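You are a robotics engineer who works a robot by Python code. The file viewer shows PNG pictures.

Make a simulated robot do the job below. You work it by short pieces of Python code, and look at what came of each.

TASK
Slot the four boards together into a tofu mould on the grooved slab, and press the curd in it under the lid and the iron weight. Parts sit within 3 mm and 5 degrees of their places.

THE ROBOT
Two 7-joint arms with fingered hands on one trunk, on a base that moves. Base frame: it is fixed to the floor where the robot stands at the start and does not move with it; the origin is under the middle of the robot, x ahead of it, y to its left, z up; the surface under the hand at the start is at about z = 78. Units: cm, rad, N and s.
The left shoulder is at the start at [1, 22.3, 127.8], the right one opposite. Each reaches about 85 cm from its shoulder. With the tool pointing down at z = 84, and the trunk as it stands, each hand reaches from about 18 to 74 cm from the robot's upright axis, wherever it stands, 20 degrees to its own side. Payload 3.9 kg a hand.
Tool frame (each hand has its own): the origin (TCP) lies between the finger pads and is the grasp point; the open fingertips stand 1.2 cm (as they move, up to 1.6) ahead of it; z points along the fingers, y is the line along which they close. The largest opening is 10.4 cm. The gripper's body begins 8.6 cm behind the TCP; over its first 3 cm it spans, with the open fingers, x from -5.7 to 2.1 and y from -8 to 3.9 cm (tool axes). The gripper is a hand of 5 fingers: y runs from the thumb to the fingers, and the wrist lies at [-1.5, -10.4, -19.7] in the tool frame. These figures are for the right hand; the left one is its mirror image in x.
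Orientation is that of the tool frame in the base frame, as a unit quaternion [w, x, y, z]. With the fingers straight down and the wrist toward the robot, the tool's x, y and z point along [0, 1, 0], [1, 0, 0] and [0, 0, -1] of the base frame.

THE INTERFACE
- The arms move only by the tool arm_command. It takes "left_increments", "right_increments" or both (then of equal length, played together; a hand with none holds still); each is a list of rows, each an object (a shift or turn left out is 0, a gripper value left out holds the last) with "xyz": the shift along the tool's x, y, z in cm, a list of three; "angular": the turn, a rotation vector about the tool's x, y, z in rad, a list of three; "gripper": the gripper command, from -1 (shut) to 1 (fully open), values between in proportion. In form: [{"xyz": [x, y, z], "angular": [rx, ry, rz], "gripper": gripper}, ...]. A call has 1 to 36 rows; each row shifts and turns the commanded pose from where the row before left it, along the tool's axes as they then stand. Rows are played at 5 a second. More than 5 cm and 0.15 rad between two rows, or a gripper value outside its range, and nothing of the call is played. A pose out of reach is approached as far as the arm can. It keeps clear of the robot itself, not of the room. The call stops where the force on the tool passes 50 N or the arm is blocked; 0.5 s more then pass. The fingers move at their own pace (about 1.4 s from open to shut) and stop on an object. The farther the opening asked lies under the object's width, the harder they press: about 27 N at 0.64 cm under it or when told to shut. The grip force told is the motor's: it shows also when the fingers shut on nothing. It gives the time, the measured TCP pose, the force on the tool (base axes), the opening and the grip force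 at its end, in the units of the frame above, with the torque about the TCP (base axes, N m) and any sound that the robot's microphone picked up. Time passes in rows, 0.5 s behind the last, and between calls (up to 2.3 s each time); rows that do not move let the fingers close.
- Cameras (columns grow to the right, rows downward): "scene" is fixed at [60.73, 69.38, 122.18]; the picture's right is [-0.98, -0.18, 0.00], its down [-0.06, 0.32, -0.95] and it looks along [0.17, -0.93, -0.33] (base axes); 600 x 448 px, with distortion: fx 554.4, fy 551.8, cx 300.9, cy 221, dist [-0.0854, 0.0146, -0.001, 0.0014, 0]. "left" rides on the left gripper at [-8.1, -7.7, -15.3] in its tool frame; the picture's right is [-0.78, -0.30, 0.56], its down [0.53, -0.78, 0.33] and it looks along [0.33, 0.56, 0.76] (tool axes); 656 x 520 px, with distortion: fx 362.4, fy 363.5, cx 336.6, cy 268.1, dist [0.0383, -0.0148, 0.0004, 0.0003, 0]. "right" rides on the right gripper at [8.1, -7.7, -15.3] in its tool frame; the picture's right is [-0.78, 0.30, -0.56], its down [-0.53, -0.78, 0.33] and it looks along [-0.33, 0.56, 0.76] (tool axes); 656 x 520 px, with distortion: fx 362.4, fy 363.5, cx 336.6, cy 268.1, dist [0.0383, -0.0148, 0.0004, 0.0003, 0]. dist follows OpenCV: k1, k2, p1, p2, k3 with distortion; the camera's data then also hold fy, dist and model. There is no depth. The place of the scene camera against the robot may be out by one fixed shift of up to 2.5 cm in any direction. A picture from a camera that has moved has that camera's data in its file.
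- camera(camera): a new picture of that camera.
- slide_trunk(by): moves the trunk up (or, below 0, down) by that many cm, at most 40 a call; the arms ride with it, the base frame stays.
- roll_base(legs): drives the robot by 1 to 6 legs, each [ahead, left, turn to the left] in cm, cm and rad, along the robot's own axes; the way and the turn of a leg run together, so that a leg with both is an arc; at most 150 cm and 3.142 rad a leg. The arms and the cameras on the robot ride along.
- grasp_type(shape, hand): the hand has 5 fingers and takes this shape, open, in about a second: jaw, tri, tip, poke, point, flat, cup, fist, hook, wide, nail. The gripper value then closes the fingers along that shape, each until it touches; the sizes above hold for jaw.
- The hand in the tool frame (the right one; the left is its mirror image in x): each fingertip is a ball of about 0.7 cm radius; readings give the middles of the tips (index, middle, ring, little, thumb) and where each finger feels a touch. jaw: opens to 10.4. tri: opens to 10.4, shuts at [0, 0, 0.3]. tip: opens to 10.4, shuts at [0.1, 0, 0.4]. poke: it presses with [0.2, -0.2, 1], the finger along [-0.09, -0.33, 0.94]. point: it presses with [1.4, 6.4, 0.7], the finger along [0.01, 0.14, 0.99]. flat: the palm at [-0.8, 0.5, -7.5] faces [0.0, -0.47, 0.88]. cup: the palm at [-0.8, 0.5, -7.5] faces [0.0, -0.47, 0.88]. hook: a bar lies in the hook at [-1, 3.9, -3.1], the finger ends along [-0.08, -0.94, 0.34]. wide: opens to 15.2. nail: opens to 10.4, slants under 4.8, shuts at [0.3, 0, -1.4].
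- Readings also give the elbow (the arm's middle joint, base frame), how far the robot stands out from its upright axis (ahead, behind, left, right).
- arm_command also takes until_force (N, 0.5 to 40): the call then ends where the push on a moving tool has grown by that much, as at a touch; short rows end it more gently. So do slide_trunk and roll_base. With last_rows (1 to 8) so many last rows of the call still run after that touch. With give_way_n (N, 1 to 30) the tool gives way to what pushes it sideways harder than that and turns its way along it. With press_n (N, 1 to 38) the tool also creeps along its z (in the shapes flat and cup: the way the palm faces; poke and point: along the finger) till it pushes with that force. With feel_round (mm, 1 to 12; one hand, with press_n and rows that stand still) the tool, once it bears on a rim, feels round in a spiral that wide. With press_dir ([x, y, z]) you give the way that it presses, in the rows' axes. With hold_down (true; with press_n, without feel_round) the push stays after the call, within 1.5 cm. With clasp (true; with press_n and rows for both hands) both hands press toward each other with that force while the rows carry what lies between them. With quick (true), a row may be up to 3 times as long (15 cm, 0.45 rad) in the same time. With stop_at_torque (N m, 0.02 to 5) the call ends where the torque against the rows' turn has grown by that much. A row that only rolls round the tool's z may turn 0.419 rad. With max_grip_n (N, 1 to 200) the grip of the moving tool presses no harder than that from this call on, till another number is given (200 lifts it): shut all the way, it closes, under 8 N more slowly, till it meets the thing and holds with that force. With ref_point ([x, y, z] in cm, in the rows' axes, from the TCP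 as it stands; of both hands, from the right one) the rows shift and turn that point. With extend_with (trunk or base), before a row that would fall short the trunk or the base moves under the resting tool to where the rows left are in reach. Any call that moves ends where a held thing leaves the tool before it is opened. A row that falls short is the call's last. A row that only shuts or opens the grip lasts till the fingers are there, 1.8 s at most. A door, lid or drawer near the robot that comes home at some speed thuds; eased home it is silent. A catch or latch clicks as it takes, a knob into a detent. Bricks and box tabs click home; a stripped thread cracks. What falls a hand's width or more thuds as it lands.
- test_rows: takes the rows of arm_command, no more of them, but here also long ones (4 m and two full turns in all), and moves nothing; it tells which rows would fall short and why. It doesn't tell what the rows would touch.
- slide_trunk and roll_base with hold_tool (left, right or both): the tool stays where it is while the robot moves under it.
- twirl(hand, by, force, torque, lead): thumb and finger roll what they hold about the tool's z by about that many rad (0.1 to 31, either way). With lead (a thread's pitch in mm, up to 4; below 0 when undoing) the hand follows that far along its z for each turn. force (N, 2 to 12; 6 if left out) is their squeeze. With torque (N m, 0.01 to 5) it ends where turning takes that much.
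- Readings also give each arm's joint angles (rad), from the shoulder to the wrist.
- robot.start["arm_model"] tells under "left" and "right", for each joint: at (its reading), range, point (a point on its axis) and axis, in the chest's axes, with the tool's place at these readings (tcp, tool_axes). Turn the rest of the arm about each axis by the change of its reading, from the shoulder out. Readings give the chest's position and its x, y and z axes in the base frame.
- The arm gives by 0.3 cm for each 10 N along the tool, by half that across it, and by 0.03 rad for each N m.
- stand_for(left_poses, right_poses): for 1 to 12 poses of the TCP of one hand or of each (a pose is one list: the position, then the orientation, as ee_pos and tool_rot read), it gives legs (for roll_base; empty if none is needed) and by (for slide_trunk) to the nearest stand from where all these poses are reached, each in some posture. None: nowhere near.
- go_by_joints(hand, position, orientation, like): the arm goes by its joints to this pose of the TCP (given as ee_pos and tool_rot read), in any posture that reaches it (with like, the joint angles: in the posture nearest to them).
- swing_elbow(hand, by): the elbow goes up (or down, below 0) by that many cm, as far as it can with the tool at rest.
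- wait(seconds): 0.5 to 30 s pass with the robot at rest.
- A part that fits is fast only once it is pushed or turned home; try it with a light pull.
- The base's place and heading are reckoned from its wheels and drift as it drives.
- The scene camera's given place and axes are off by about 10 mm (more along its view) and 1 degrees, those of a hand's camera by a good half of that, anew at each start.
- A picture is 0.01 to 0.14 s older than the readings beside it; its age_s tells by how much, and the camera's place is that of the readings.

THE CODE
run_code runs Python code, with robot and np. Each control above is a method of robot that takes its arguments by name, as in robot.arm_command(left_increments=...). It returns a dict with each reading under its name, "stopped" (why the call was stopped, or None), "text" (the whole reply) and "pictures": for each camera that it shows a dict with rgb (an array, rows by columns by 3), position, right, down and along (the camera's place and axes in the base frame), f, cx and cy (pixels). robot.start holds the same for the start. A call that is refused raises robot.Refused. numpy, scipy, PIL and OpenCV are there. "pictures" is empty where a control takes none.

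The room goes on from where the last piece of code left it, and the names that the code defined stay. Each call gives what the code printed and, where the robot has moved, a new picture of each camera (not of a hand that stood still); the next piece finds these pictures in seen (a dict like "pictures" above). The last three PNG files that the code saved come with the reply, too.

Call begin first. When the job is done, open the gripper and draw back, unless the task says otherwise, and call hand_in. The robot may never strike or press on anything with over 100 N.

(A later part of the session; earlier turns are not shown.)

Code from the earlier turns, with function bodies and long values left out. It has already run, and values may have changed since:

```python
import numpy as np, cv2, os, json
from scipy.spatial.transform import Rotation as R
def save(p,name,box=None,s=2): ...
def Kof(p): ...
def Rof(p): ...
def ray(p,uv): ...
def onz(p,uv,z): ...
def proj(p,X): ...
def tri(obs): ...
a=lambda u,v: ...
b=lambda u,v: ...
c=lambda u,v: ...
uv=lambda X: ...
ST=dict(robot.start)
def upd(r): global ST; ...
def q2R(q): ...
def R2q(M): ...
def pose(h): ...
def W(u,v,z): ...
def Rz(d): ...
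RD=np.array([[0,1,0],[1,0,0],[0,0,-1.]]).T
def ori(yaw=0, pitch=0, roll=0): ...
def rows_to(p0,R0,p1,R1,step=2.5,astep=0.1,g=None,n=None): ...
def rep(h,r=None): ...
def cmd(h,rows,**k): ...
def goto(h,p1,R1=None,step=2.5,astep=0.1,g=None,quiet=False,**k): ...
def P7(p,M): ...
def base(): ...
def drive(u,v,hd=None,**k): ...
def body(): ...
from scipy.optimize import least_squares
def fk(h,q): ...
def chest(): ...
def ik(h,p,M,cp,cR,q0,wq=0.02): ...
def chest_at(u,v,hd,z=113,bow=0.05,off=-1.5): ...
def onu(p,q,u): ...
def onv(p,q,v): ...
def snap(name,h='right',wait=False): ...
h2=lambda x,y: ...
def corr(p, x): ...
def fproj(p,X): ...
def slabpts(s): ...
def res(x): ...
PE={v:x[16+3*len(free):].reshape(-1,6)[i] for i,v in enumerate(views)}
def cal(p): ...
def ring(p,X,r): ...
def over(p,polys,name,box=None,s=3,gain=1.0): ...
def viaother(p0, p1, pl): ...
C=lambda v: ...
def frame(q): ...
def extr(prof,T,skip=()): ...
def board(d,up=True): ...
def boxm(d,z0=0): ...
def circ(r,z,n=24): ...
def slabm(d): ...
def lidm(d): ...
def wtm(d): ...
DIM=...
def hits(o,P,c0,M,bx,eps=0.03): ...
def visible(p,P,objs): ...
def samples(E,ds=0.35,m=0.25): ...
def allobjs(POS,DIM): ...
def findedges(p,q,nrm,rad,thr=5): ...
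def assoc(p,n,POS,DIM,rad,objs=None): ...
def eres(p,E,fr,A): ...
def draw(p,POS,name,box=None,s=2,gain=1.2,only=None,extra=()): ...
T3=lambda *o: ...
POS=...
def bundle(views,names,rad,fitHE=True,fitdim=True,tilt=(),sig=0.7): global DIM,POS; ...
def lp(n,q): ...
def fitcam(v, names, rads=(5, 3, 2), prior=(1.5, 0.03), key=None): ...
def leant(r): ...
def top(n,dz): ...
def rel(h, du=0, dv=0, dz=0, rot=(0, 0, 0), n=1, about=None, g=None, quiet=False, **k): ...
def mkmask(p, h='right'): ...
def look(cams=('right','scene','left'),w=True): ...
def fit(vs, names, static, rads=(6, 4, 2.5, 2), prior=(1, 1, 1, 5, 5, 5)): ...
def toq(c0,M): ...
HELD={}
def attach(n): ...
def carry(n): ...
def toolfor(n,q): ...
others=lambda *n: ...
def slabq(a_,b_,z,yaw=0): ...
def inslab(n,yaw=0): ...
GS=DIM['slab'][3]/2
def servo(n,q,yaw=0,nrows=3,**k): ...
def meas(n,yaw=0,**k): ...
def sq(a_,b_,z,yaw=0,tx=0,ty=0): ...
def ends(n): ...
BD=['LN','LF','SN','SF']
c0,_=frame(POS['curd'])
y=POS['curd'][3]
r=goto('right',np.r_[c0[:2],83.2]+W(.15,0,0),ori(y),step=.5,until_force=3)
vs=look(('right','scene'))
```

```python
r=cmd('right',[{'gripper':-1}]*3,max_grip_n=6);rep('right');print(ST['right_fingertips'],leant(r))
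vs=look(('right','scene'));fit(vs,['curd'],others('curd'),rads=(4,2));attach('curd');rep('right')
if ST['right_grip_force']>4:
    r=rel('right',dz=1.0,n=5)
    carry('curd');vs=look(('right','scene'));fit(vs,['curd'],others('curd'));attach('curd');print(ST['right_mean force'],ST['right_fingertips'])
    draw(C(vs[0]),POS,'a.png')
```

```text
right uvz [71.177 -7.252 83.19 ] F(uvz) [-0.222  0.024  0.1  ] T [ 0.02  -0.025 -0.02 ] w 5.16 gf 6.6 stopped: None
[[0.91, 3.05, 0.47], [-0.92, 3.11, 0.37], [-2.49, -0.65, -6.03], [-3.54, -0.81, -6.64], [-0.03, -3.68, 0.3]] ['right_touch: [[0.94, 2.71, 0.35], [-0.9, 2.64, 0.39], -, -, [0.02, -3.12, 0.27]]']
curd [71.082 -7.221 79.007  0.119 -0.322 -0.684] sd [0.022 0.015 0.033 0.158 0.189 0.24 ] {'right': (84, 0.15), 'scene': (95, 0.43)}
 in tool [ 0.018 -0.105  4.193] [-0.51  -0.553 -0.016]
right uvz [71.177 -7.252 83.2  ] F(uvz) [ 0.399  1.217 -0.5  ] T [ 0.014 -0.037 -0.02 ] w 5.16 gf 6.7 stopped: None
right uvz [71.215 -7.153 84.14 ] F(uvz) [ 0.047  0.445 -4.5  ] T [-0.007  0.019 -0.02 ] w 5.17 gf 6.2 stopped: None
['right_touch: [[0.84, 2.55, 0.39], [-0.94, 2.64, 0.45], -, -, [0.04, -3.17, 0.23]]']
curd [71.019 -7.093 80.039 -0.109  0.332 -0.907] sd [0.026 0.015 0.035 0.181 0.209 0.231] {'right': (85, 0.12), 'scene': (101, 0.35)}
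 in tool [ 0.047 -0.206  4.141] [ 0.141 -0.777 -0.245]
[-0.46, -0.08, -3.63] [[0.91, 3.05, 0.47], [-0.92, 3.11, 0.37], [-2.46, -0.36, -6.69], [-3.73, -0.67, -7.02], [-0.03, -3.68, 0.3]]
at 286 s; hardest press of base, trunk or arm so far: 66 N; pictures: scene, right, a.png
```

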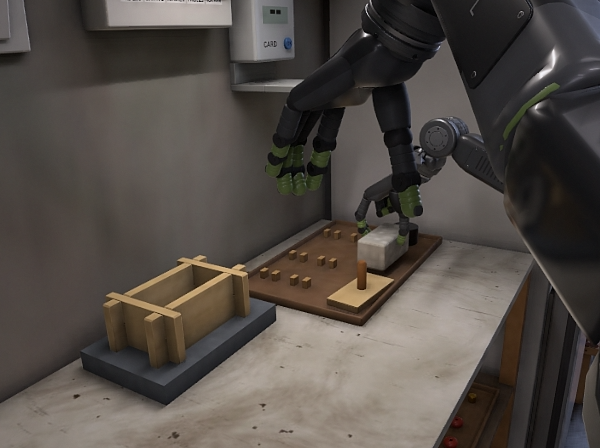

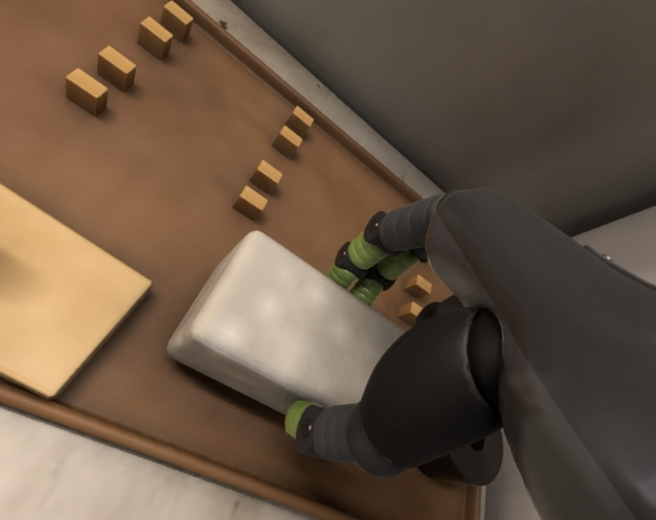

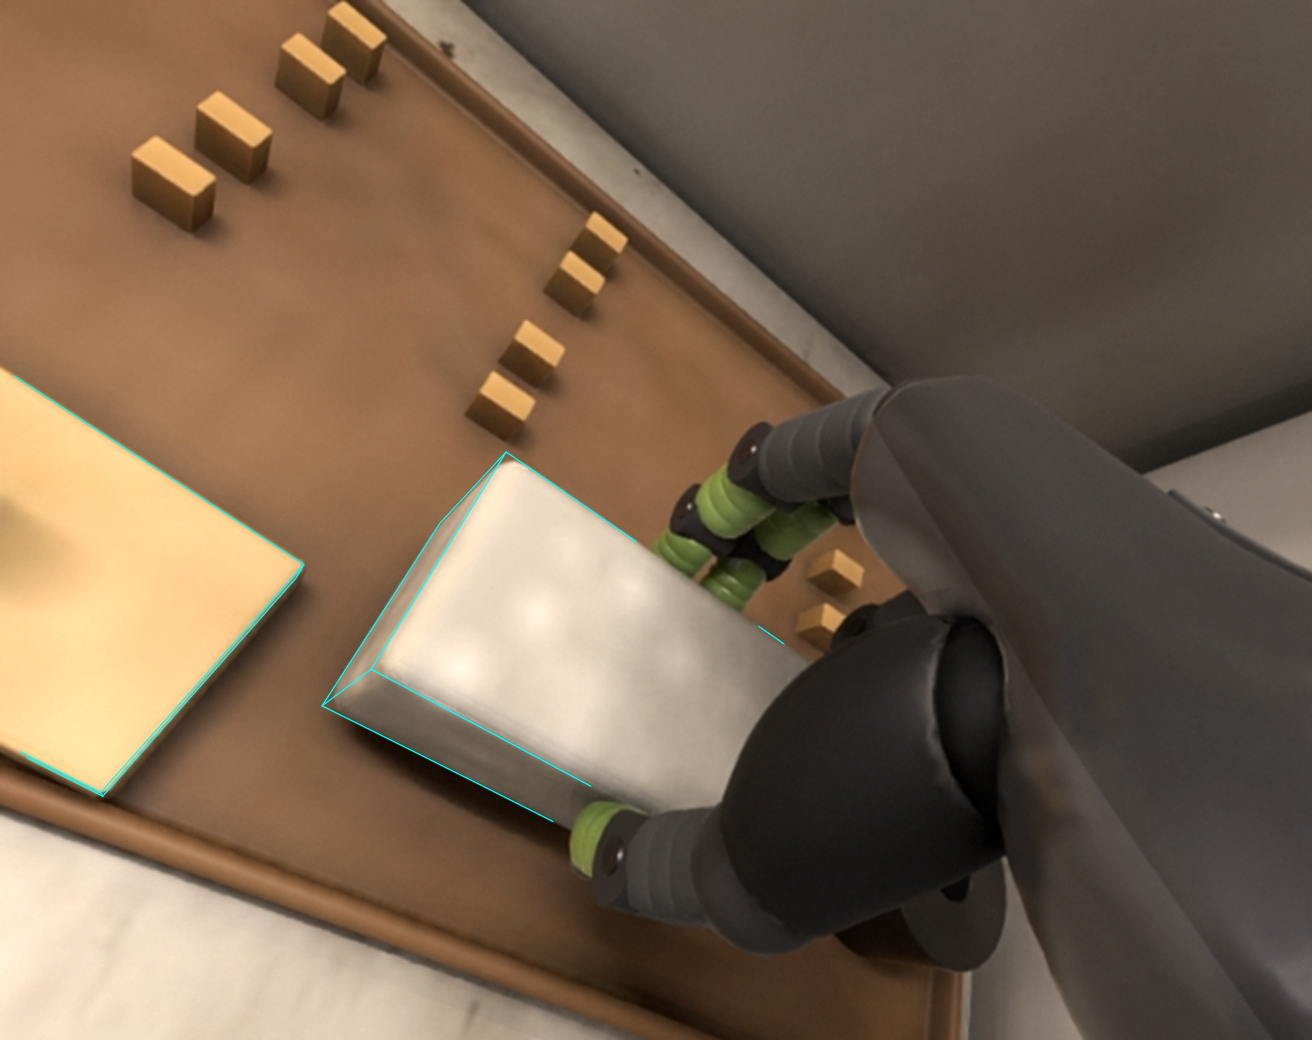

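```python
h0=HELD['curd'][0].copy()
upd(robot.wait(seconds=4));carry('curd');vs=look(('right','scene'));fit(vs,['curd'],others('curd'));attach('curd');print(ST['right_mean force'],leant(ST))
if HELD['curd'][0][2]-h0[2]<.12:
    r=rel('right',dz=2.6,n=6);r=goto('right',W(75.5,-4,86.8),None,step=.7);r=goto('right',W(75.5,11,86.8),ori(1.1),step=.8);body();print(leant(r))
    vs=meas('curd')
```

```text
curd [71.041 -7.09  80.     0.033  0.504 -0.921] sd [0.025 0.016 0.032 0.176 0.193 0.233] {'right': (84, 0.14), 'scene': (99, 0.31)}
 in tool [ 0.05  -0.184  4.17 ] [ 0.315 -0.791 -0.103]
[0.07, 0.3, -4.14] []
right uvz [71.146 -7.168 86.69 ] F(uvz) [-0.246 -0.199 -4.   ] T [-0.004  0.009  0.02 ] w 5.26 gf 6.6 stopped: None
['right_touch: [[0.93, 2.62, 0.5], [-0.82, 2.68, 0.48], -, -, [0.04, -3.15, 0.35]]']
right uvz [75.557 -4.088 86.77 ] F(uvz) [-0.351  0.082 -4.   ] T [ 0.032  0.001 -0.02 ] w 5.26 gf 5.5 stopped: None
  err [ 0.057 -0.088 -0.03 ] ang [0. 0. 0.]
right uvz [75.393 10.968 86.84 ] F(uvz) [-0.538  0.867 -4.3  ] T [ 0.001 -0.032  0.   ] w 5.26 gf 6.3 stopped: None
  err [-0.107 -0.032  0.04 ] ang [ 0.066 -0.094  0.022]
elbows L [ 26.167  68.16  112.21 ] R [39.706 -0.688 93.   ] chest [  9.826  31.912 117.63 ] [ 0.941  0.335 -0.04 ] trunk [-29.0, 10.2] out [45.9, 37.3, 28.0, 64.8]
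['right_touch: [[0.92, 2.58, 0.41], [-0.87, 2.62, 0.44], -, -, [-0.03, -3.16, 0.33]]']
curd [75.211 10.977 82.623  0.858 -0.316 -0.879] sd [0.014 0.012 0.02  0.128 0.143 0.133] {'right': (84, 0.18), 'scene': (126, 0.39), 'left': (120, 0.41)}
 in tool [ 0.028 -0.185  4.217] [-0.412 -0.813 -0.264]
 in slab [ -9.673 -22.653   1.483  -0.21   -0.316  -0.879] F [-0.134 -0.157 -3.8  ] w 5.26
at 299 s; hardest press of base, trunk or arm so far: 66 N; pictures: scene, right
```

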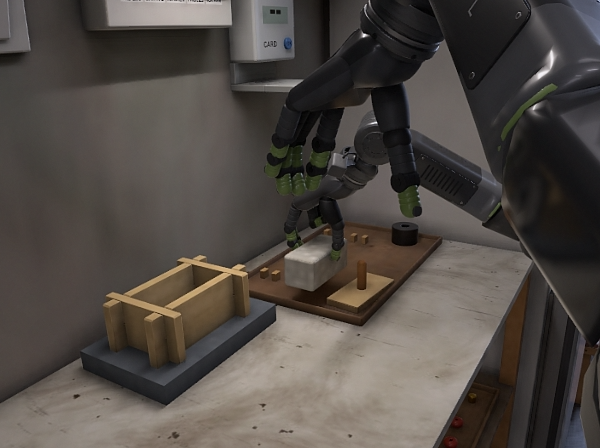

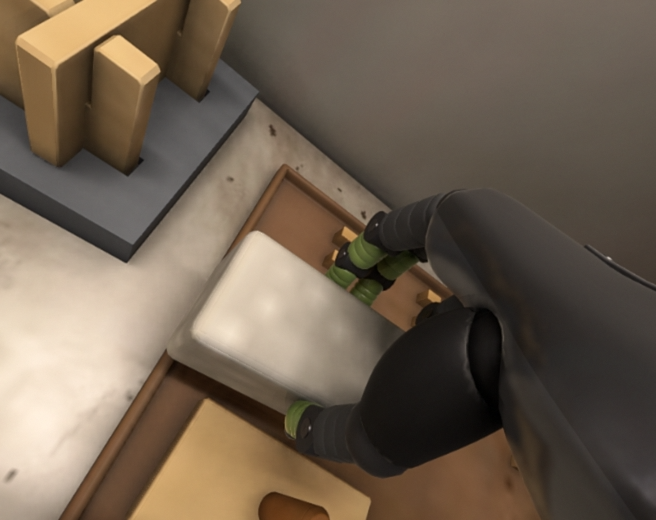

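```python
r=goto('right',W(78,14,93.6),None,step=.7)
tp,tR=toolfor('curd',sq(0.03,.1,8.2));r=goto('right',tp,tR,step=.8);body();print(leant(r))
vs=meas('curd')
vs=servo('curd',sq(0.03,.1,7.3))
draw(C(vs[0]),POS,'a.png');draw(C(vs[1]),POS,'b.png',(60,180,330,420),4);draw(C(vs[2]),POS,'c.png',(280,40,520,290),4)
```

```text
right uvz [77.989 14.02  93.48 ] F(uvz) [ 0.843  0.315 -4.   ] T [0.025 0.02  0.02 ] w 5.09 gf 6.2 stopped: None
  err [-0.011  0.02  -0.12 ] ang [0.027 0.16  0.   ]
right uvz [84.907 33.838 93.36 ] F(uvz) [ 0.678 -0.387 -3.8  ] T [0.015 0.016 0.   ] w 5.16 gf 5.8 stopped: None
  err [ 0.174 -0.016 -0.196] ang [-0.524  0.17  -0.205]
elbows L [ 26.104  68.329 112.28 ] R [54.091 15.089 99.09 ] chest [ 10.009  31.852 117.52 ] [ 0.941  0.335 -0.041] trunk [-29.0, 10.2] out [62.4, 37.3, 28.0, 53.4]
['right_touch: [[0.95, 2.62, 0.41], [-0.83, 2.65, 0.36], -, -, [0.01, -3.03, 0.28]]']
curd [84.558 33.987 89.1    1.421  1.425  0.304] sd [0.013 0.013 0.018 0.141 0.145 0.139] {'right': (84, 0.34), 'scene': (128, 0.69), 'left': (139, 0.55)}
 in tool [ 0.204 -0.329  4.414] [ 1.558 -0.491  0.309]
 in slab [0.103 0.18  7.958 0.353 1.425 0.304] F [ 0.237  0.281 -3.8  ] w 5.16
right uvz [84.779 33.865 92.73 ] F(uvz) [ 0.211  0.292 -4.   ] T [-0.008 -0.035 -0.01 ] w 5.08 gf 5.6 stopped: None
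curd [84.431 33.925 88.35   1.081  1.482  0.967] sd [0.013 0.013 0.019 0.14  0.141 0.135] {'right': (85, 0.31), 'scene': (131, 0.87), 'left': (139, 0.55)}
 in tool [ 0.158 -0.294  4.382] [ 2.671  0.266 -0.022]
 in slab [-0.026  0.12   7.207  0.013  1.482  0.967] F [-0.295  0.445 -3.77 ] tips [[0.86, 3.22, 0.42], [-0.87, 3.16, 0.57]] [-0.03, -3.68, 0.3]
at 310 s; hardest press of base, trunk or arm so far: 66 N; pictures: scene, right, a.png, b.png, c.png
```

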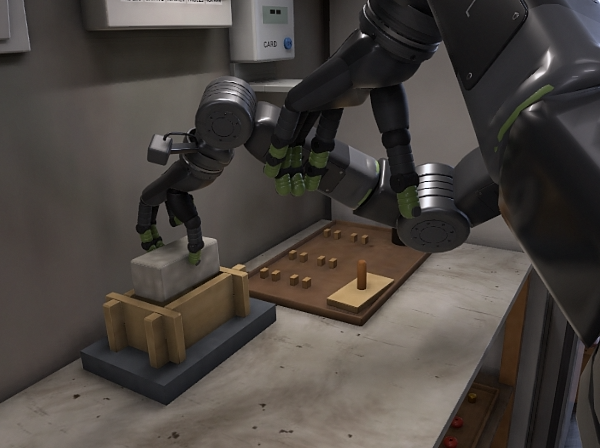

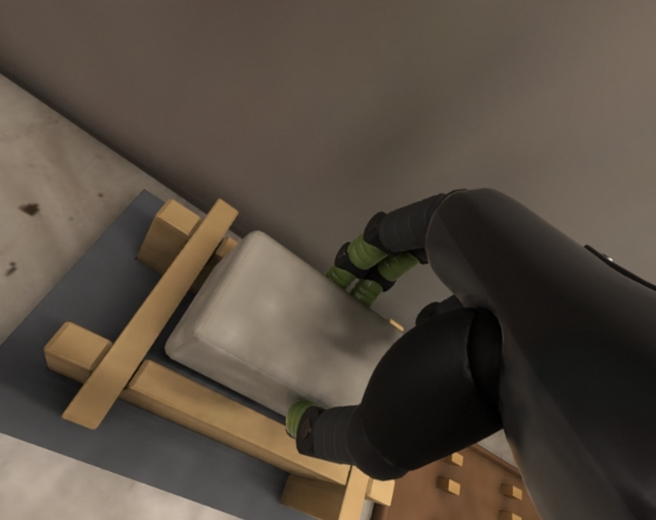

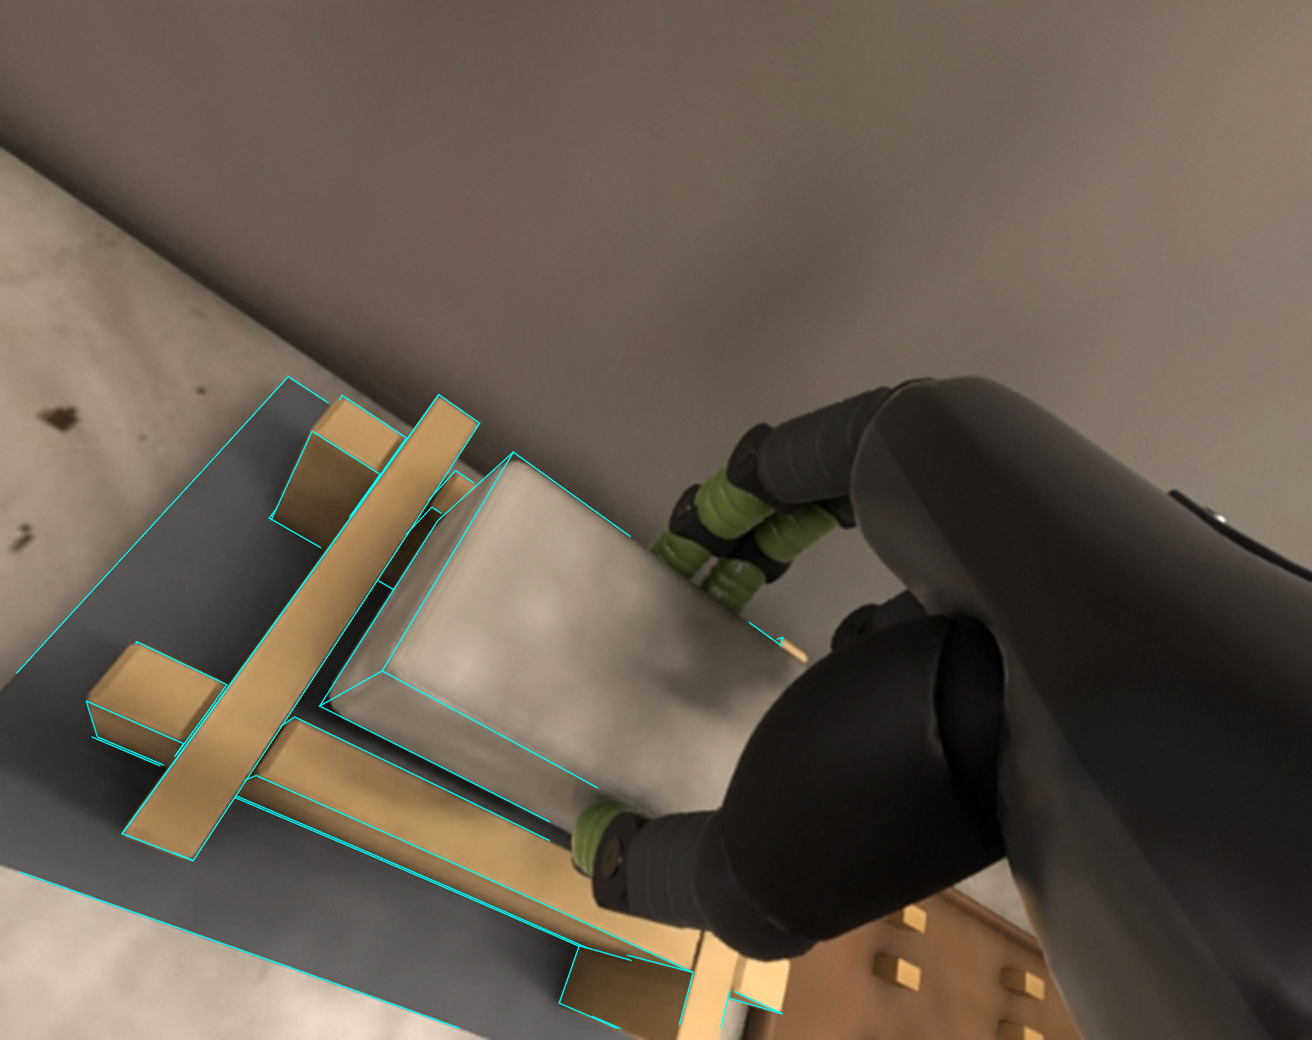

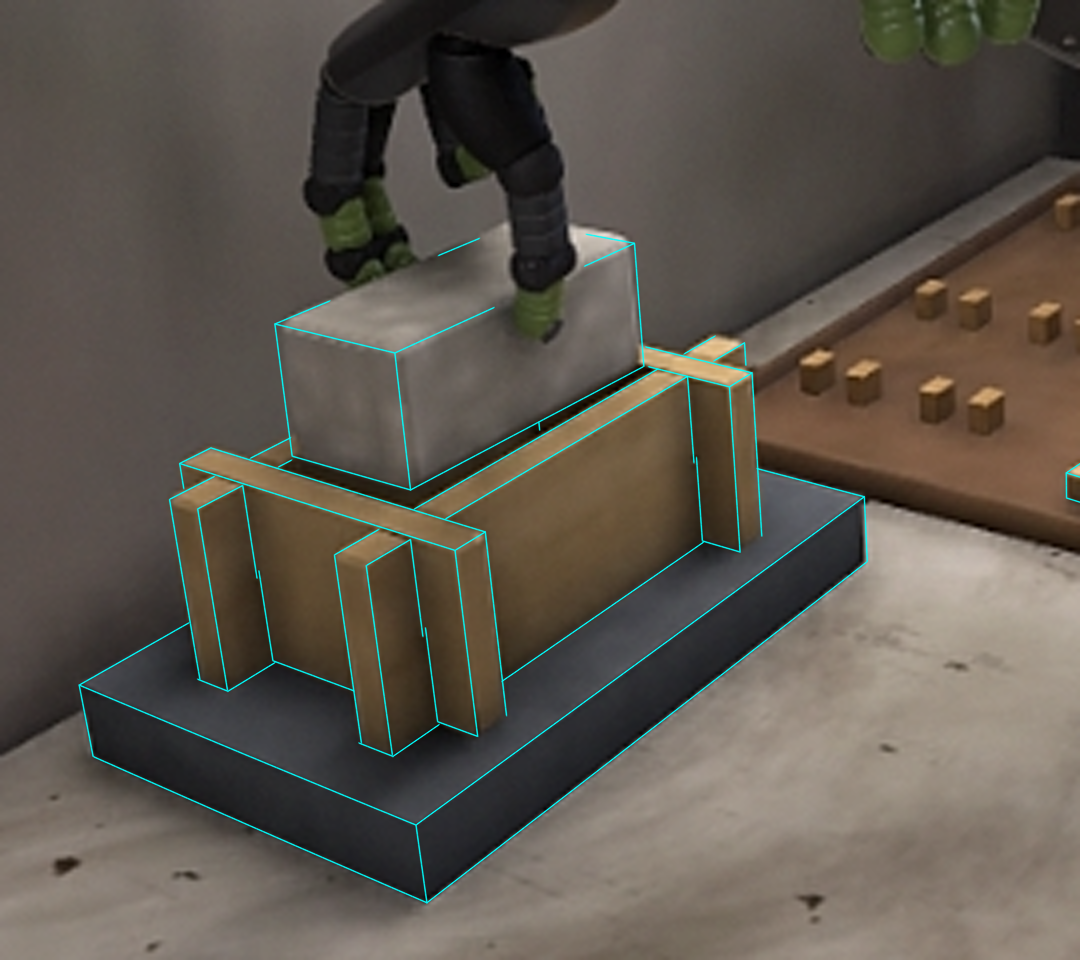

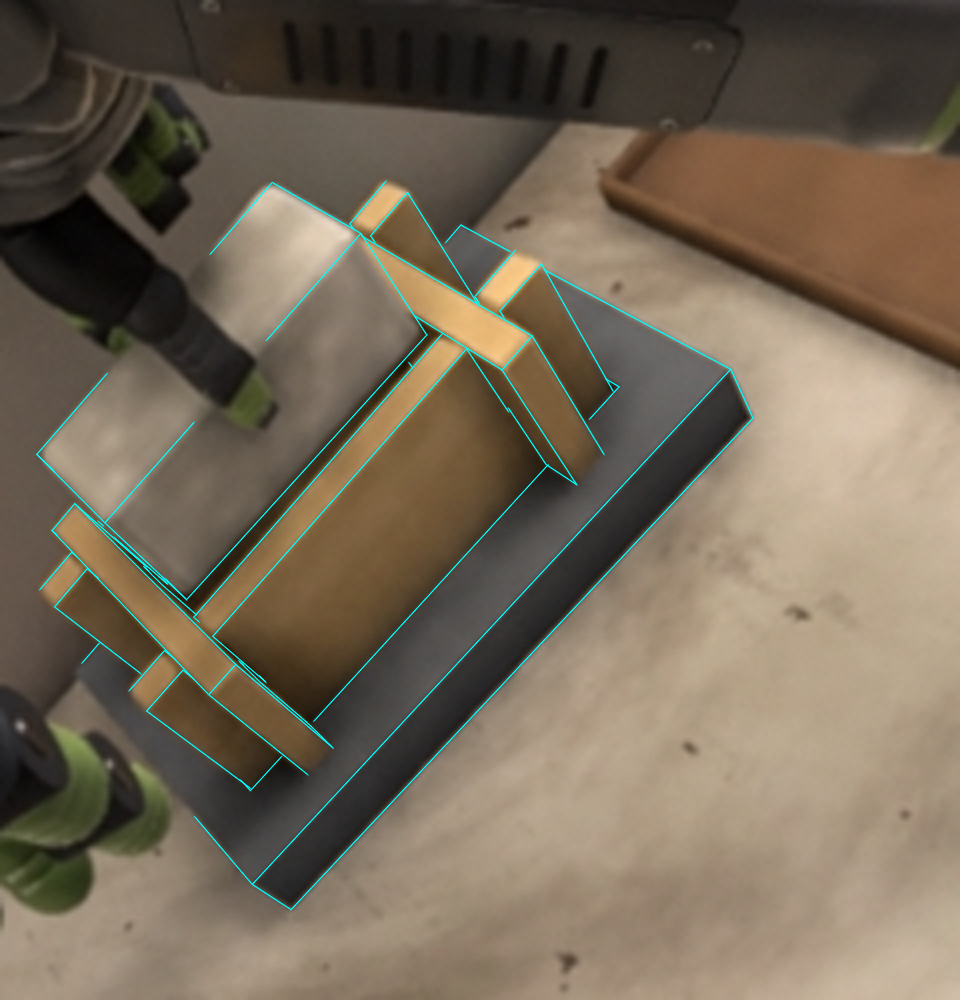

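```python
def rsil(p,q,d,keep=None):
    A,B,H,r_=d;c0,M=frame(q);o=M.T@(p['position']-c0)-[0,0,H/2];hs=np.array([A/2-r_,B/2-r_,H/2-r_]);out=[];keys=[]
    for ax in range(3):
        i,j=[k for k in range(3) if k!=ax]
        for si in(-1,1):
            for sj in(-1,1):
                if keep is None:
                    if (si*o[i]>hs[i]+r_)==(sj*o[j]>hs[j]+r_):continue
                elif (ax,si,sj) not in keep: continue
                e=np.array([si*hs[i],sj*hs[j]]);w=np.array([o[i],o[j]])-e;D=np.linalg.norm(w);w/=D;n=np.array([-w[1],w[0]])
                if n@e<0:n=-n
                n=n*np.sqrt(1-(r_/D)**2)+w*r_/D
                P=np.zeros((2,3));P[:,i]=e[0]+r_*n[0];P[:,j]=e[1]+r_*n[1];P[:,ax]=[-hs[ax],hs[ax]];P[:,2]+=H/2
                out.append(P@M.T+c0);keys.append((ax,si,sj))
    return np.array(out),keys
def rassoc(v,q,d,rad,occ):
    p=C(v);E,keys=rsil(p,q,d);I,T=samples(E,.3,.15);P=E[I,0]*(1-T)+E[I,1]*T;dP=E[I,1]-E[I,0];ok=visible(p,P,occ)
    if ok.sum()<4:return None
    I,T,P,dP=I[ok],T[ok],P[ok],dP[ok];u_=fproj(p,P);t=fproj(p,P+dP*1e-3)-u_;t/=np.linalg.norm(t,axis=1)[:,None];nrm=np.c_[-t[:,1],t[:,0]]
    m,ok=findedges(p,u_,nrm,rad);return keys,I[ok],T[ok],m[ok],nrm[ok]
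def rres(v,q,d,A,pc):
    keys,I,T,m,nrm=A;E,_=rsil(pc,q,d,keys);return ((fproj(pc,E[I,0]*(1-T)+E[I,1]*T)-m)*nrm).sum(1)
def rfit(groups,d,fitd=False,rads=(4,2.5,2)):
    # groups: list of [views, pose, prior, occluders]
    for rad in rads:
        AS=[{v:rassoc(v,g[1],d,rad,g[3]) for v in g[0]} for g in groups];pcs={v:C(v) for g in groups for v in g[0]}
        x0=np.concatenate([d]+[g[1] for g in groups])
        def f(x):
            out=[(x[:4]-d)/(1 if fitd else 1e-4)]
            for k,g in enumerate(groups):
                q=x[4+6*k:10+6*k];out.append((q-g[1])/g[2])
                for v,A in AS[k].items():
                    if A:r_=rres(v,q,x[:4],A,pcs[v])/(.25*rad);out.append(np.sign(r_)*np.sqrt(np.log1p(r_*r_))*.7)
            return np.concatenate(out)
        s=least_squares(f,x0,x_scale='jac',max_nfev=12);d=s.x[:4].copy()
        for k,g in enumerate(groups):g[1]=s.x[4+6*k:10+6*k].copy()
    for k,g in enumerate(groups):print(g[1],{v:(len(A[1]),round(float(np.median(np.abs(rres(v,g[1],d,A,pcs[v])))),2)) for v,A in AS[k].items() if A})
    return d
occ=allobjs({k:POS[k] for k in others('curd')},DIM)
G=[[['r8','r9','r10','s1'],np.array([71.06,-7.19,78.83,.2,0,0]),np.array([1,1,.01,3,.01,.01]),[]],[vs,POS['curd'].copy(),np.array([1,1,1,5,5,5]),occ]]
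CD=rfit(G,np.array([5.76,12.35,5.0,.4]),True);print('dims',CD)
sv=POS['curd'].copy();POS['curd']=G[1][1];print(inslab('curd'));attach('curd')
for v,nm,bx in zip(vs,'abc',[(140,200,420,480),(100,210,250,330),(280,60,420,210)]):
    over(C(v),[(e,(0,255,255)) for e in rsil(C(v),G[1][1],CD)[0]],nm+'.png',bx,4 if nm=='a' else 7,1.3)
```

```text
[71.05  -7.185 78.833  0.036  0.001  0.001] {'r8': (75, 0.15), 'r9': (120, 0.1), 'r10': (120, 0.15), 's1': (116, 0.14)}
[84.356 33.91  88.233  0.824  0.628  2.344] {'right_63': (57, 0.14), 'scene_63': (87, 0.15), 'left_63': (105, 0.2)}
dims [ 5.677 12.27   5.277  0.615]
[-0.102  0.107  7.09  -0.244  0.628  2.344]
 in tool [ 0.147 -0.367  4.5  ] [ 1.824  1.644 -0.27 ]
at 310 s; hardest press of base, trunk or arm so far: 66 N; pictures: a.png, b.png, c.png
```

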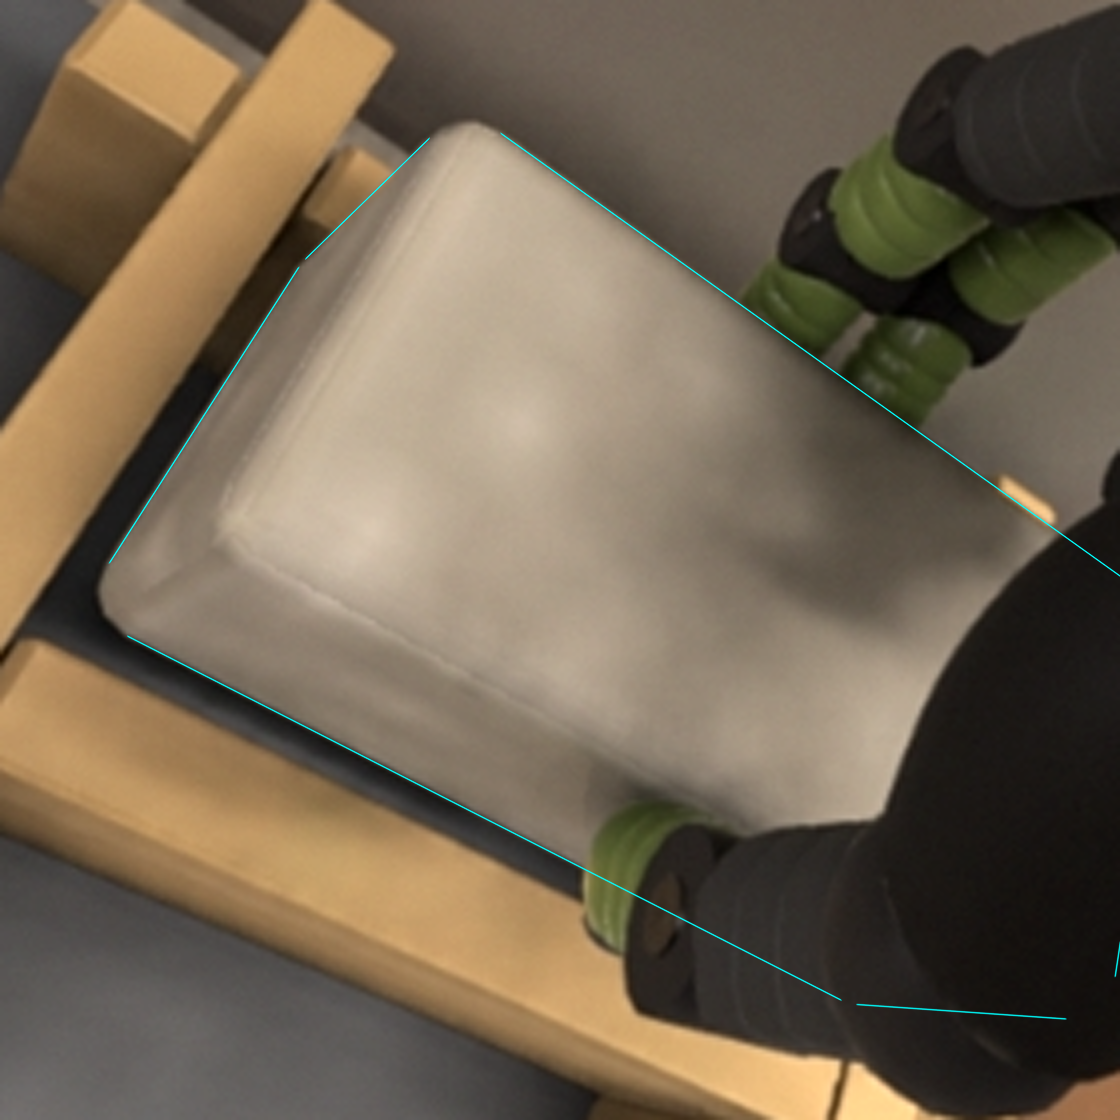

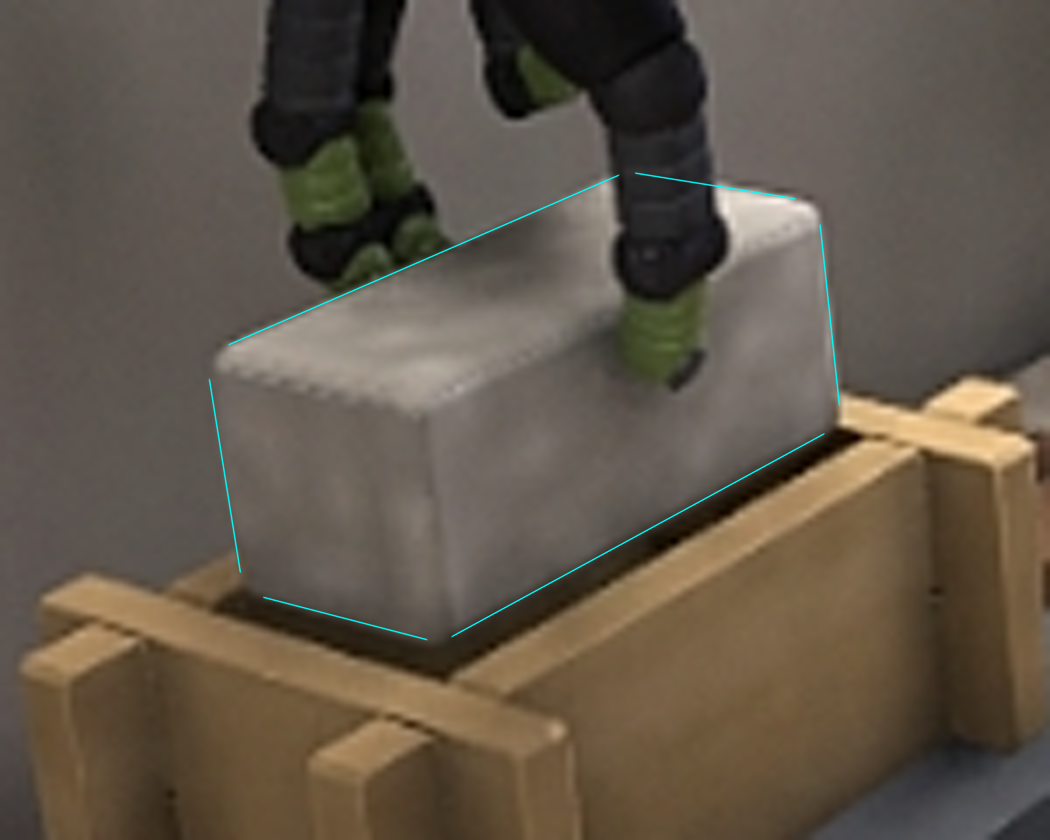

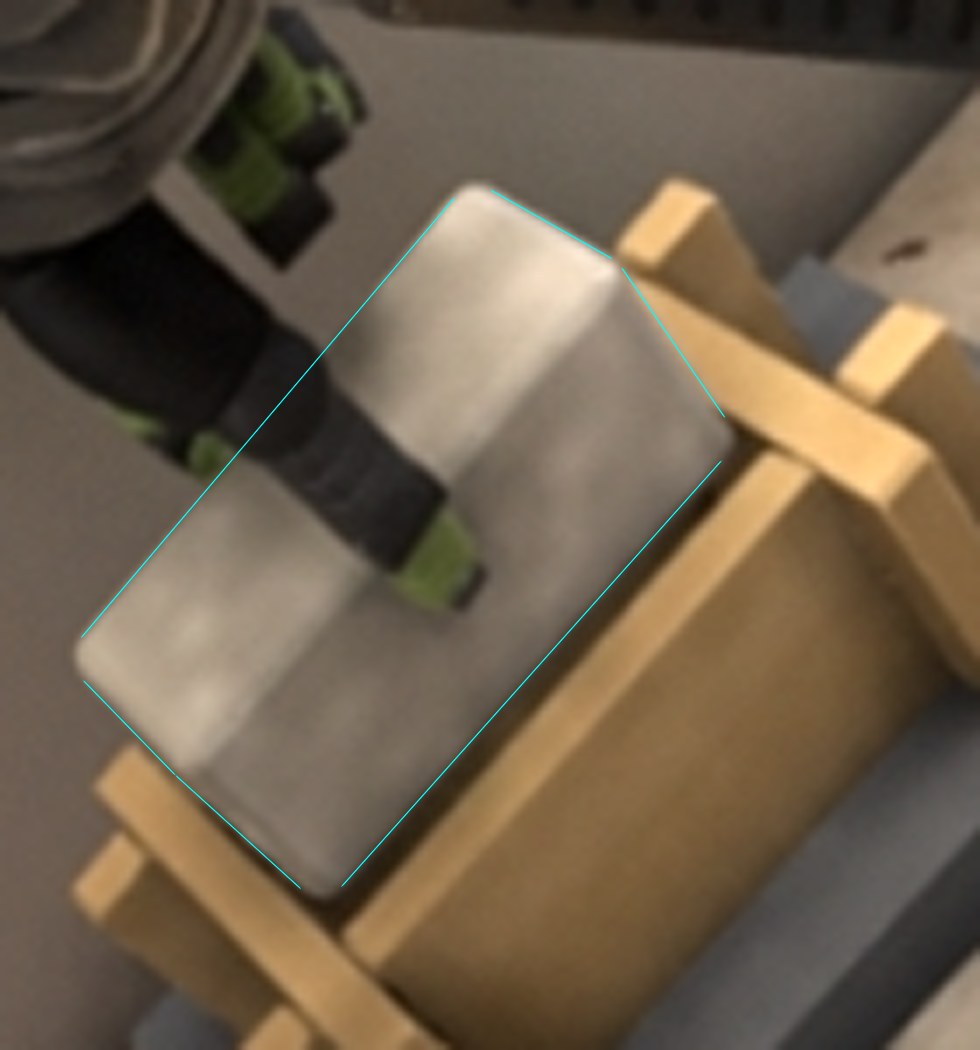

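```python
def cmeas():
    carry('curd');vs=look();occ=allobjs({k:POS[k] for k in others('curd')},DIM)
    q=POS['curd'].copy();fit(vs,['curd'],others('curd'),rads=(3,2));POS['curd']=q
    G=[[vs,q,np.array([1,1,1,5,5,5]),occ]];rfit(G,CD);POS['curd']=G[0][1];attach('curd');print(' in slab',inslab('curd'),'F',uv(np.array(ST['right_mean force'])));return vs
def cservo(q,**k):
    tp,tR=toolfor('curd',q);p0,R0=pose('right');r=cmd('right',rows_to(p0,R0,tp,tR,step=.3,astep=.02),**k);rep('right');return cmeas()
vs=cservo(sq(0.0,.1,7.1,0,.6,.8))
vs=cservo(sq(0.0,.1,5.5,0,.6,.8),until_force=2)
tp,tR=pose('right');print('tips z over slab',[round((tp+tR@t)[2]-POS['slab'][2],2) for t in np.array(ST['right_fingertips'])])
```

```text
right uvz [84.763 33.88  92.76 ] F(uvz) [-0.386  0.176 -4.7  ] T [-0.067  0.007  0.01 ] w 5.11 gf 6.2 stopped: None
curd [84.16  33.847 88.395  0.749  0.167  1.916] sd [0.016 0.01  0.023 0.153 0.128 0.172] {'right': (81, 0.41), 'scene': (127, 1.01), 'left': (123, 0.81)}
[84.432 33.804 88.297  0.891 -1.237  0.201] {'right_64': (58, 0.12), 'scene_64': (87, 0.22), 'left_64': (104, 0.21)}
 in tool [ 0.041 -0.364  4.409] [ 0.184  1.024 -0.22 ]
 in slab [-0.028 -0.     7.155 -0.177 -1.237  0.201] F [-0.399  0.096 -4.17 ]
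right uvz [84.753 33.791 91.02 ] F(uvz) [-0.081  1.358 -4.   ] T [-0.069 -0.015 -0.01 ] w 5.11 gf 5.9 stopped: None
curd [84.306 33.922 86.737  1.048  1.561  1.095] sd [0.013 0.01  0.024 0.14  0.136 0.146] {'right': (83, 0.3), 'scene': (78, 0.96), 'left': (95, 0.41)}
[84.197 33.905 86.739  1.229  0.741  3.562] {'right_65': (56, 0.11), 'scene_65': (38, 0.22), 'left_65': (67, 0.36)}
 in tool [ 0.075 -0.58   4.298] [ 0.182  3.959 -0.073]
 in slab [-0.26   0.104  5.596  0.161  0.741  3.562] F [ 0.285 -0.192 -3.59 ]
tips z over slab [np.float64(9.5), np.float64(9.55), np.float64(16.56), np.float64(16.88), np.float64(9.57)]
at 314 s; hardest press of base, trunk or arm so far: 66 N; pictures: scene, right
```

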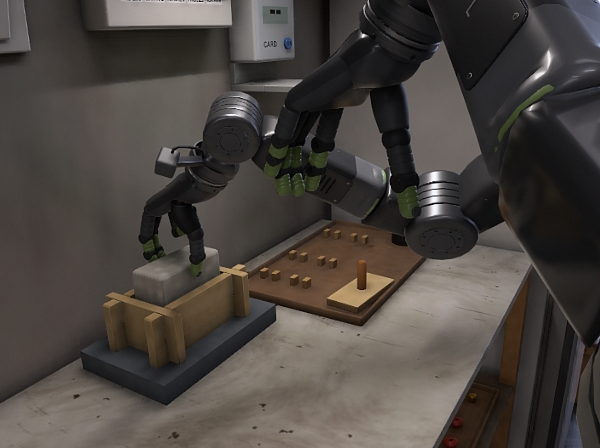

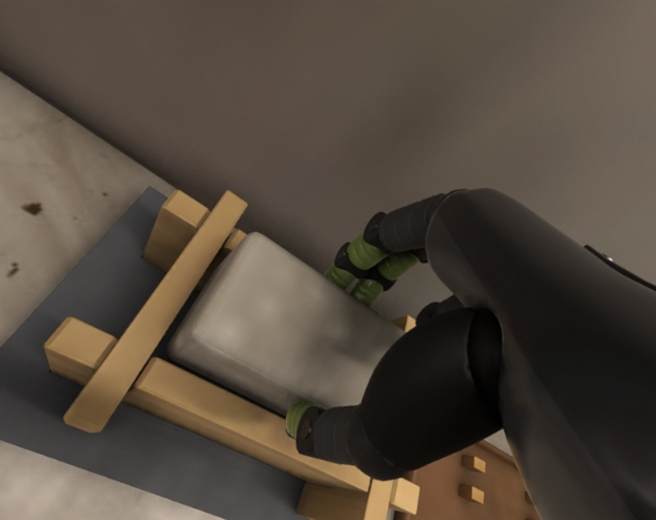

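```python
HELD['curd']=(np.array([.06,-.38,4.38]),RD.T@R.from_rotvec(np.radians([.3,1.2,-.2])).as_matrix())
r=rel('right',du=.05,dz=-1.75,n=12,until_force=2)
tp,tR=pose('right');print('tips z over slab',[round(float((tp+tR@t)[2]-POS['slab'][2]),2) for t in np.array(ST['right_fingertips'])])
carry('curd');vs=look();print(inslab('curd'),uv(np.array(ST['right_mean force'])))
fit(vs,['slab'],others('slab','curd'),rads=(3,2),prior=(.01,)*6)
occ=allobjs({k:POS[k] for k in others('curd')},DIM);G=[[vs,POS['curd'].copy(),np.array([1,1,1,5,.5,.3]),occ]];rfit(G,CD);POS['curd']=G[0][1];print(inslab('curd'))
for v,nm,bx in zip(vs,'abc',[(100,160,420,480),(100,210,250,330),(280,60,420,210)]):
    over(C(v),[(e,(0,255,255)) for e in rsil(C(v),G[0][1],CD)[0]],nm+'.png',bx,3 if nm=='a' else 7,1.3)
```

```text
right uvz [84.829 33.788 89.33 ] F(uvz) [ 0.211  0.292 -4.1  ] T [ 0.035 -0.008  0.   ] w 5.11 gf 6.2 stopped: None
['right_touch: [[0.93, 2.58, 0.36], [-0.87, 2.61, 0.39], -, -, [0.03, -3.1, 0.28]]']
tips z over slab [7.79, 7.84, 14.85, 15.17, 7.86]
[0.019 0.077 3.806 0.021 0.86  0.804] [ 0.08   0.072 -3.87 ]
slab [84.445 33.815 81.148  1.071  0.003 -0.006] sd [0.006 0.007 0.008 0.01  0.01  0.01 ] {'right': (105, 0.23), 'scene': (295, 0.1), 'left': (249, 0.11)}
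[84.412 33.959 84.854  1.843  0.789  0.765] {'right_66': (25, 0.16), 'scene_66': (27, 0.19), 'left_66': (58, 0.22)}
[-0.03   0.145  3.706  0.772  0.789  0.765]
at 317 s; hardest press of base, trunk or arm so far: 66 N; pictures: scene, right, a.png, b.png, c.png
```

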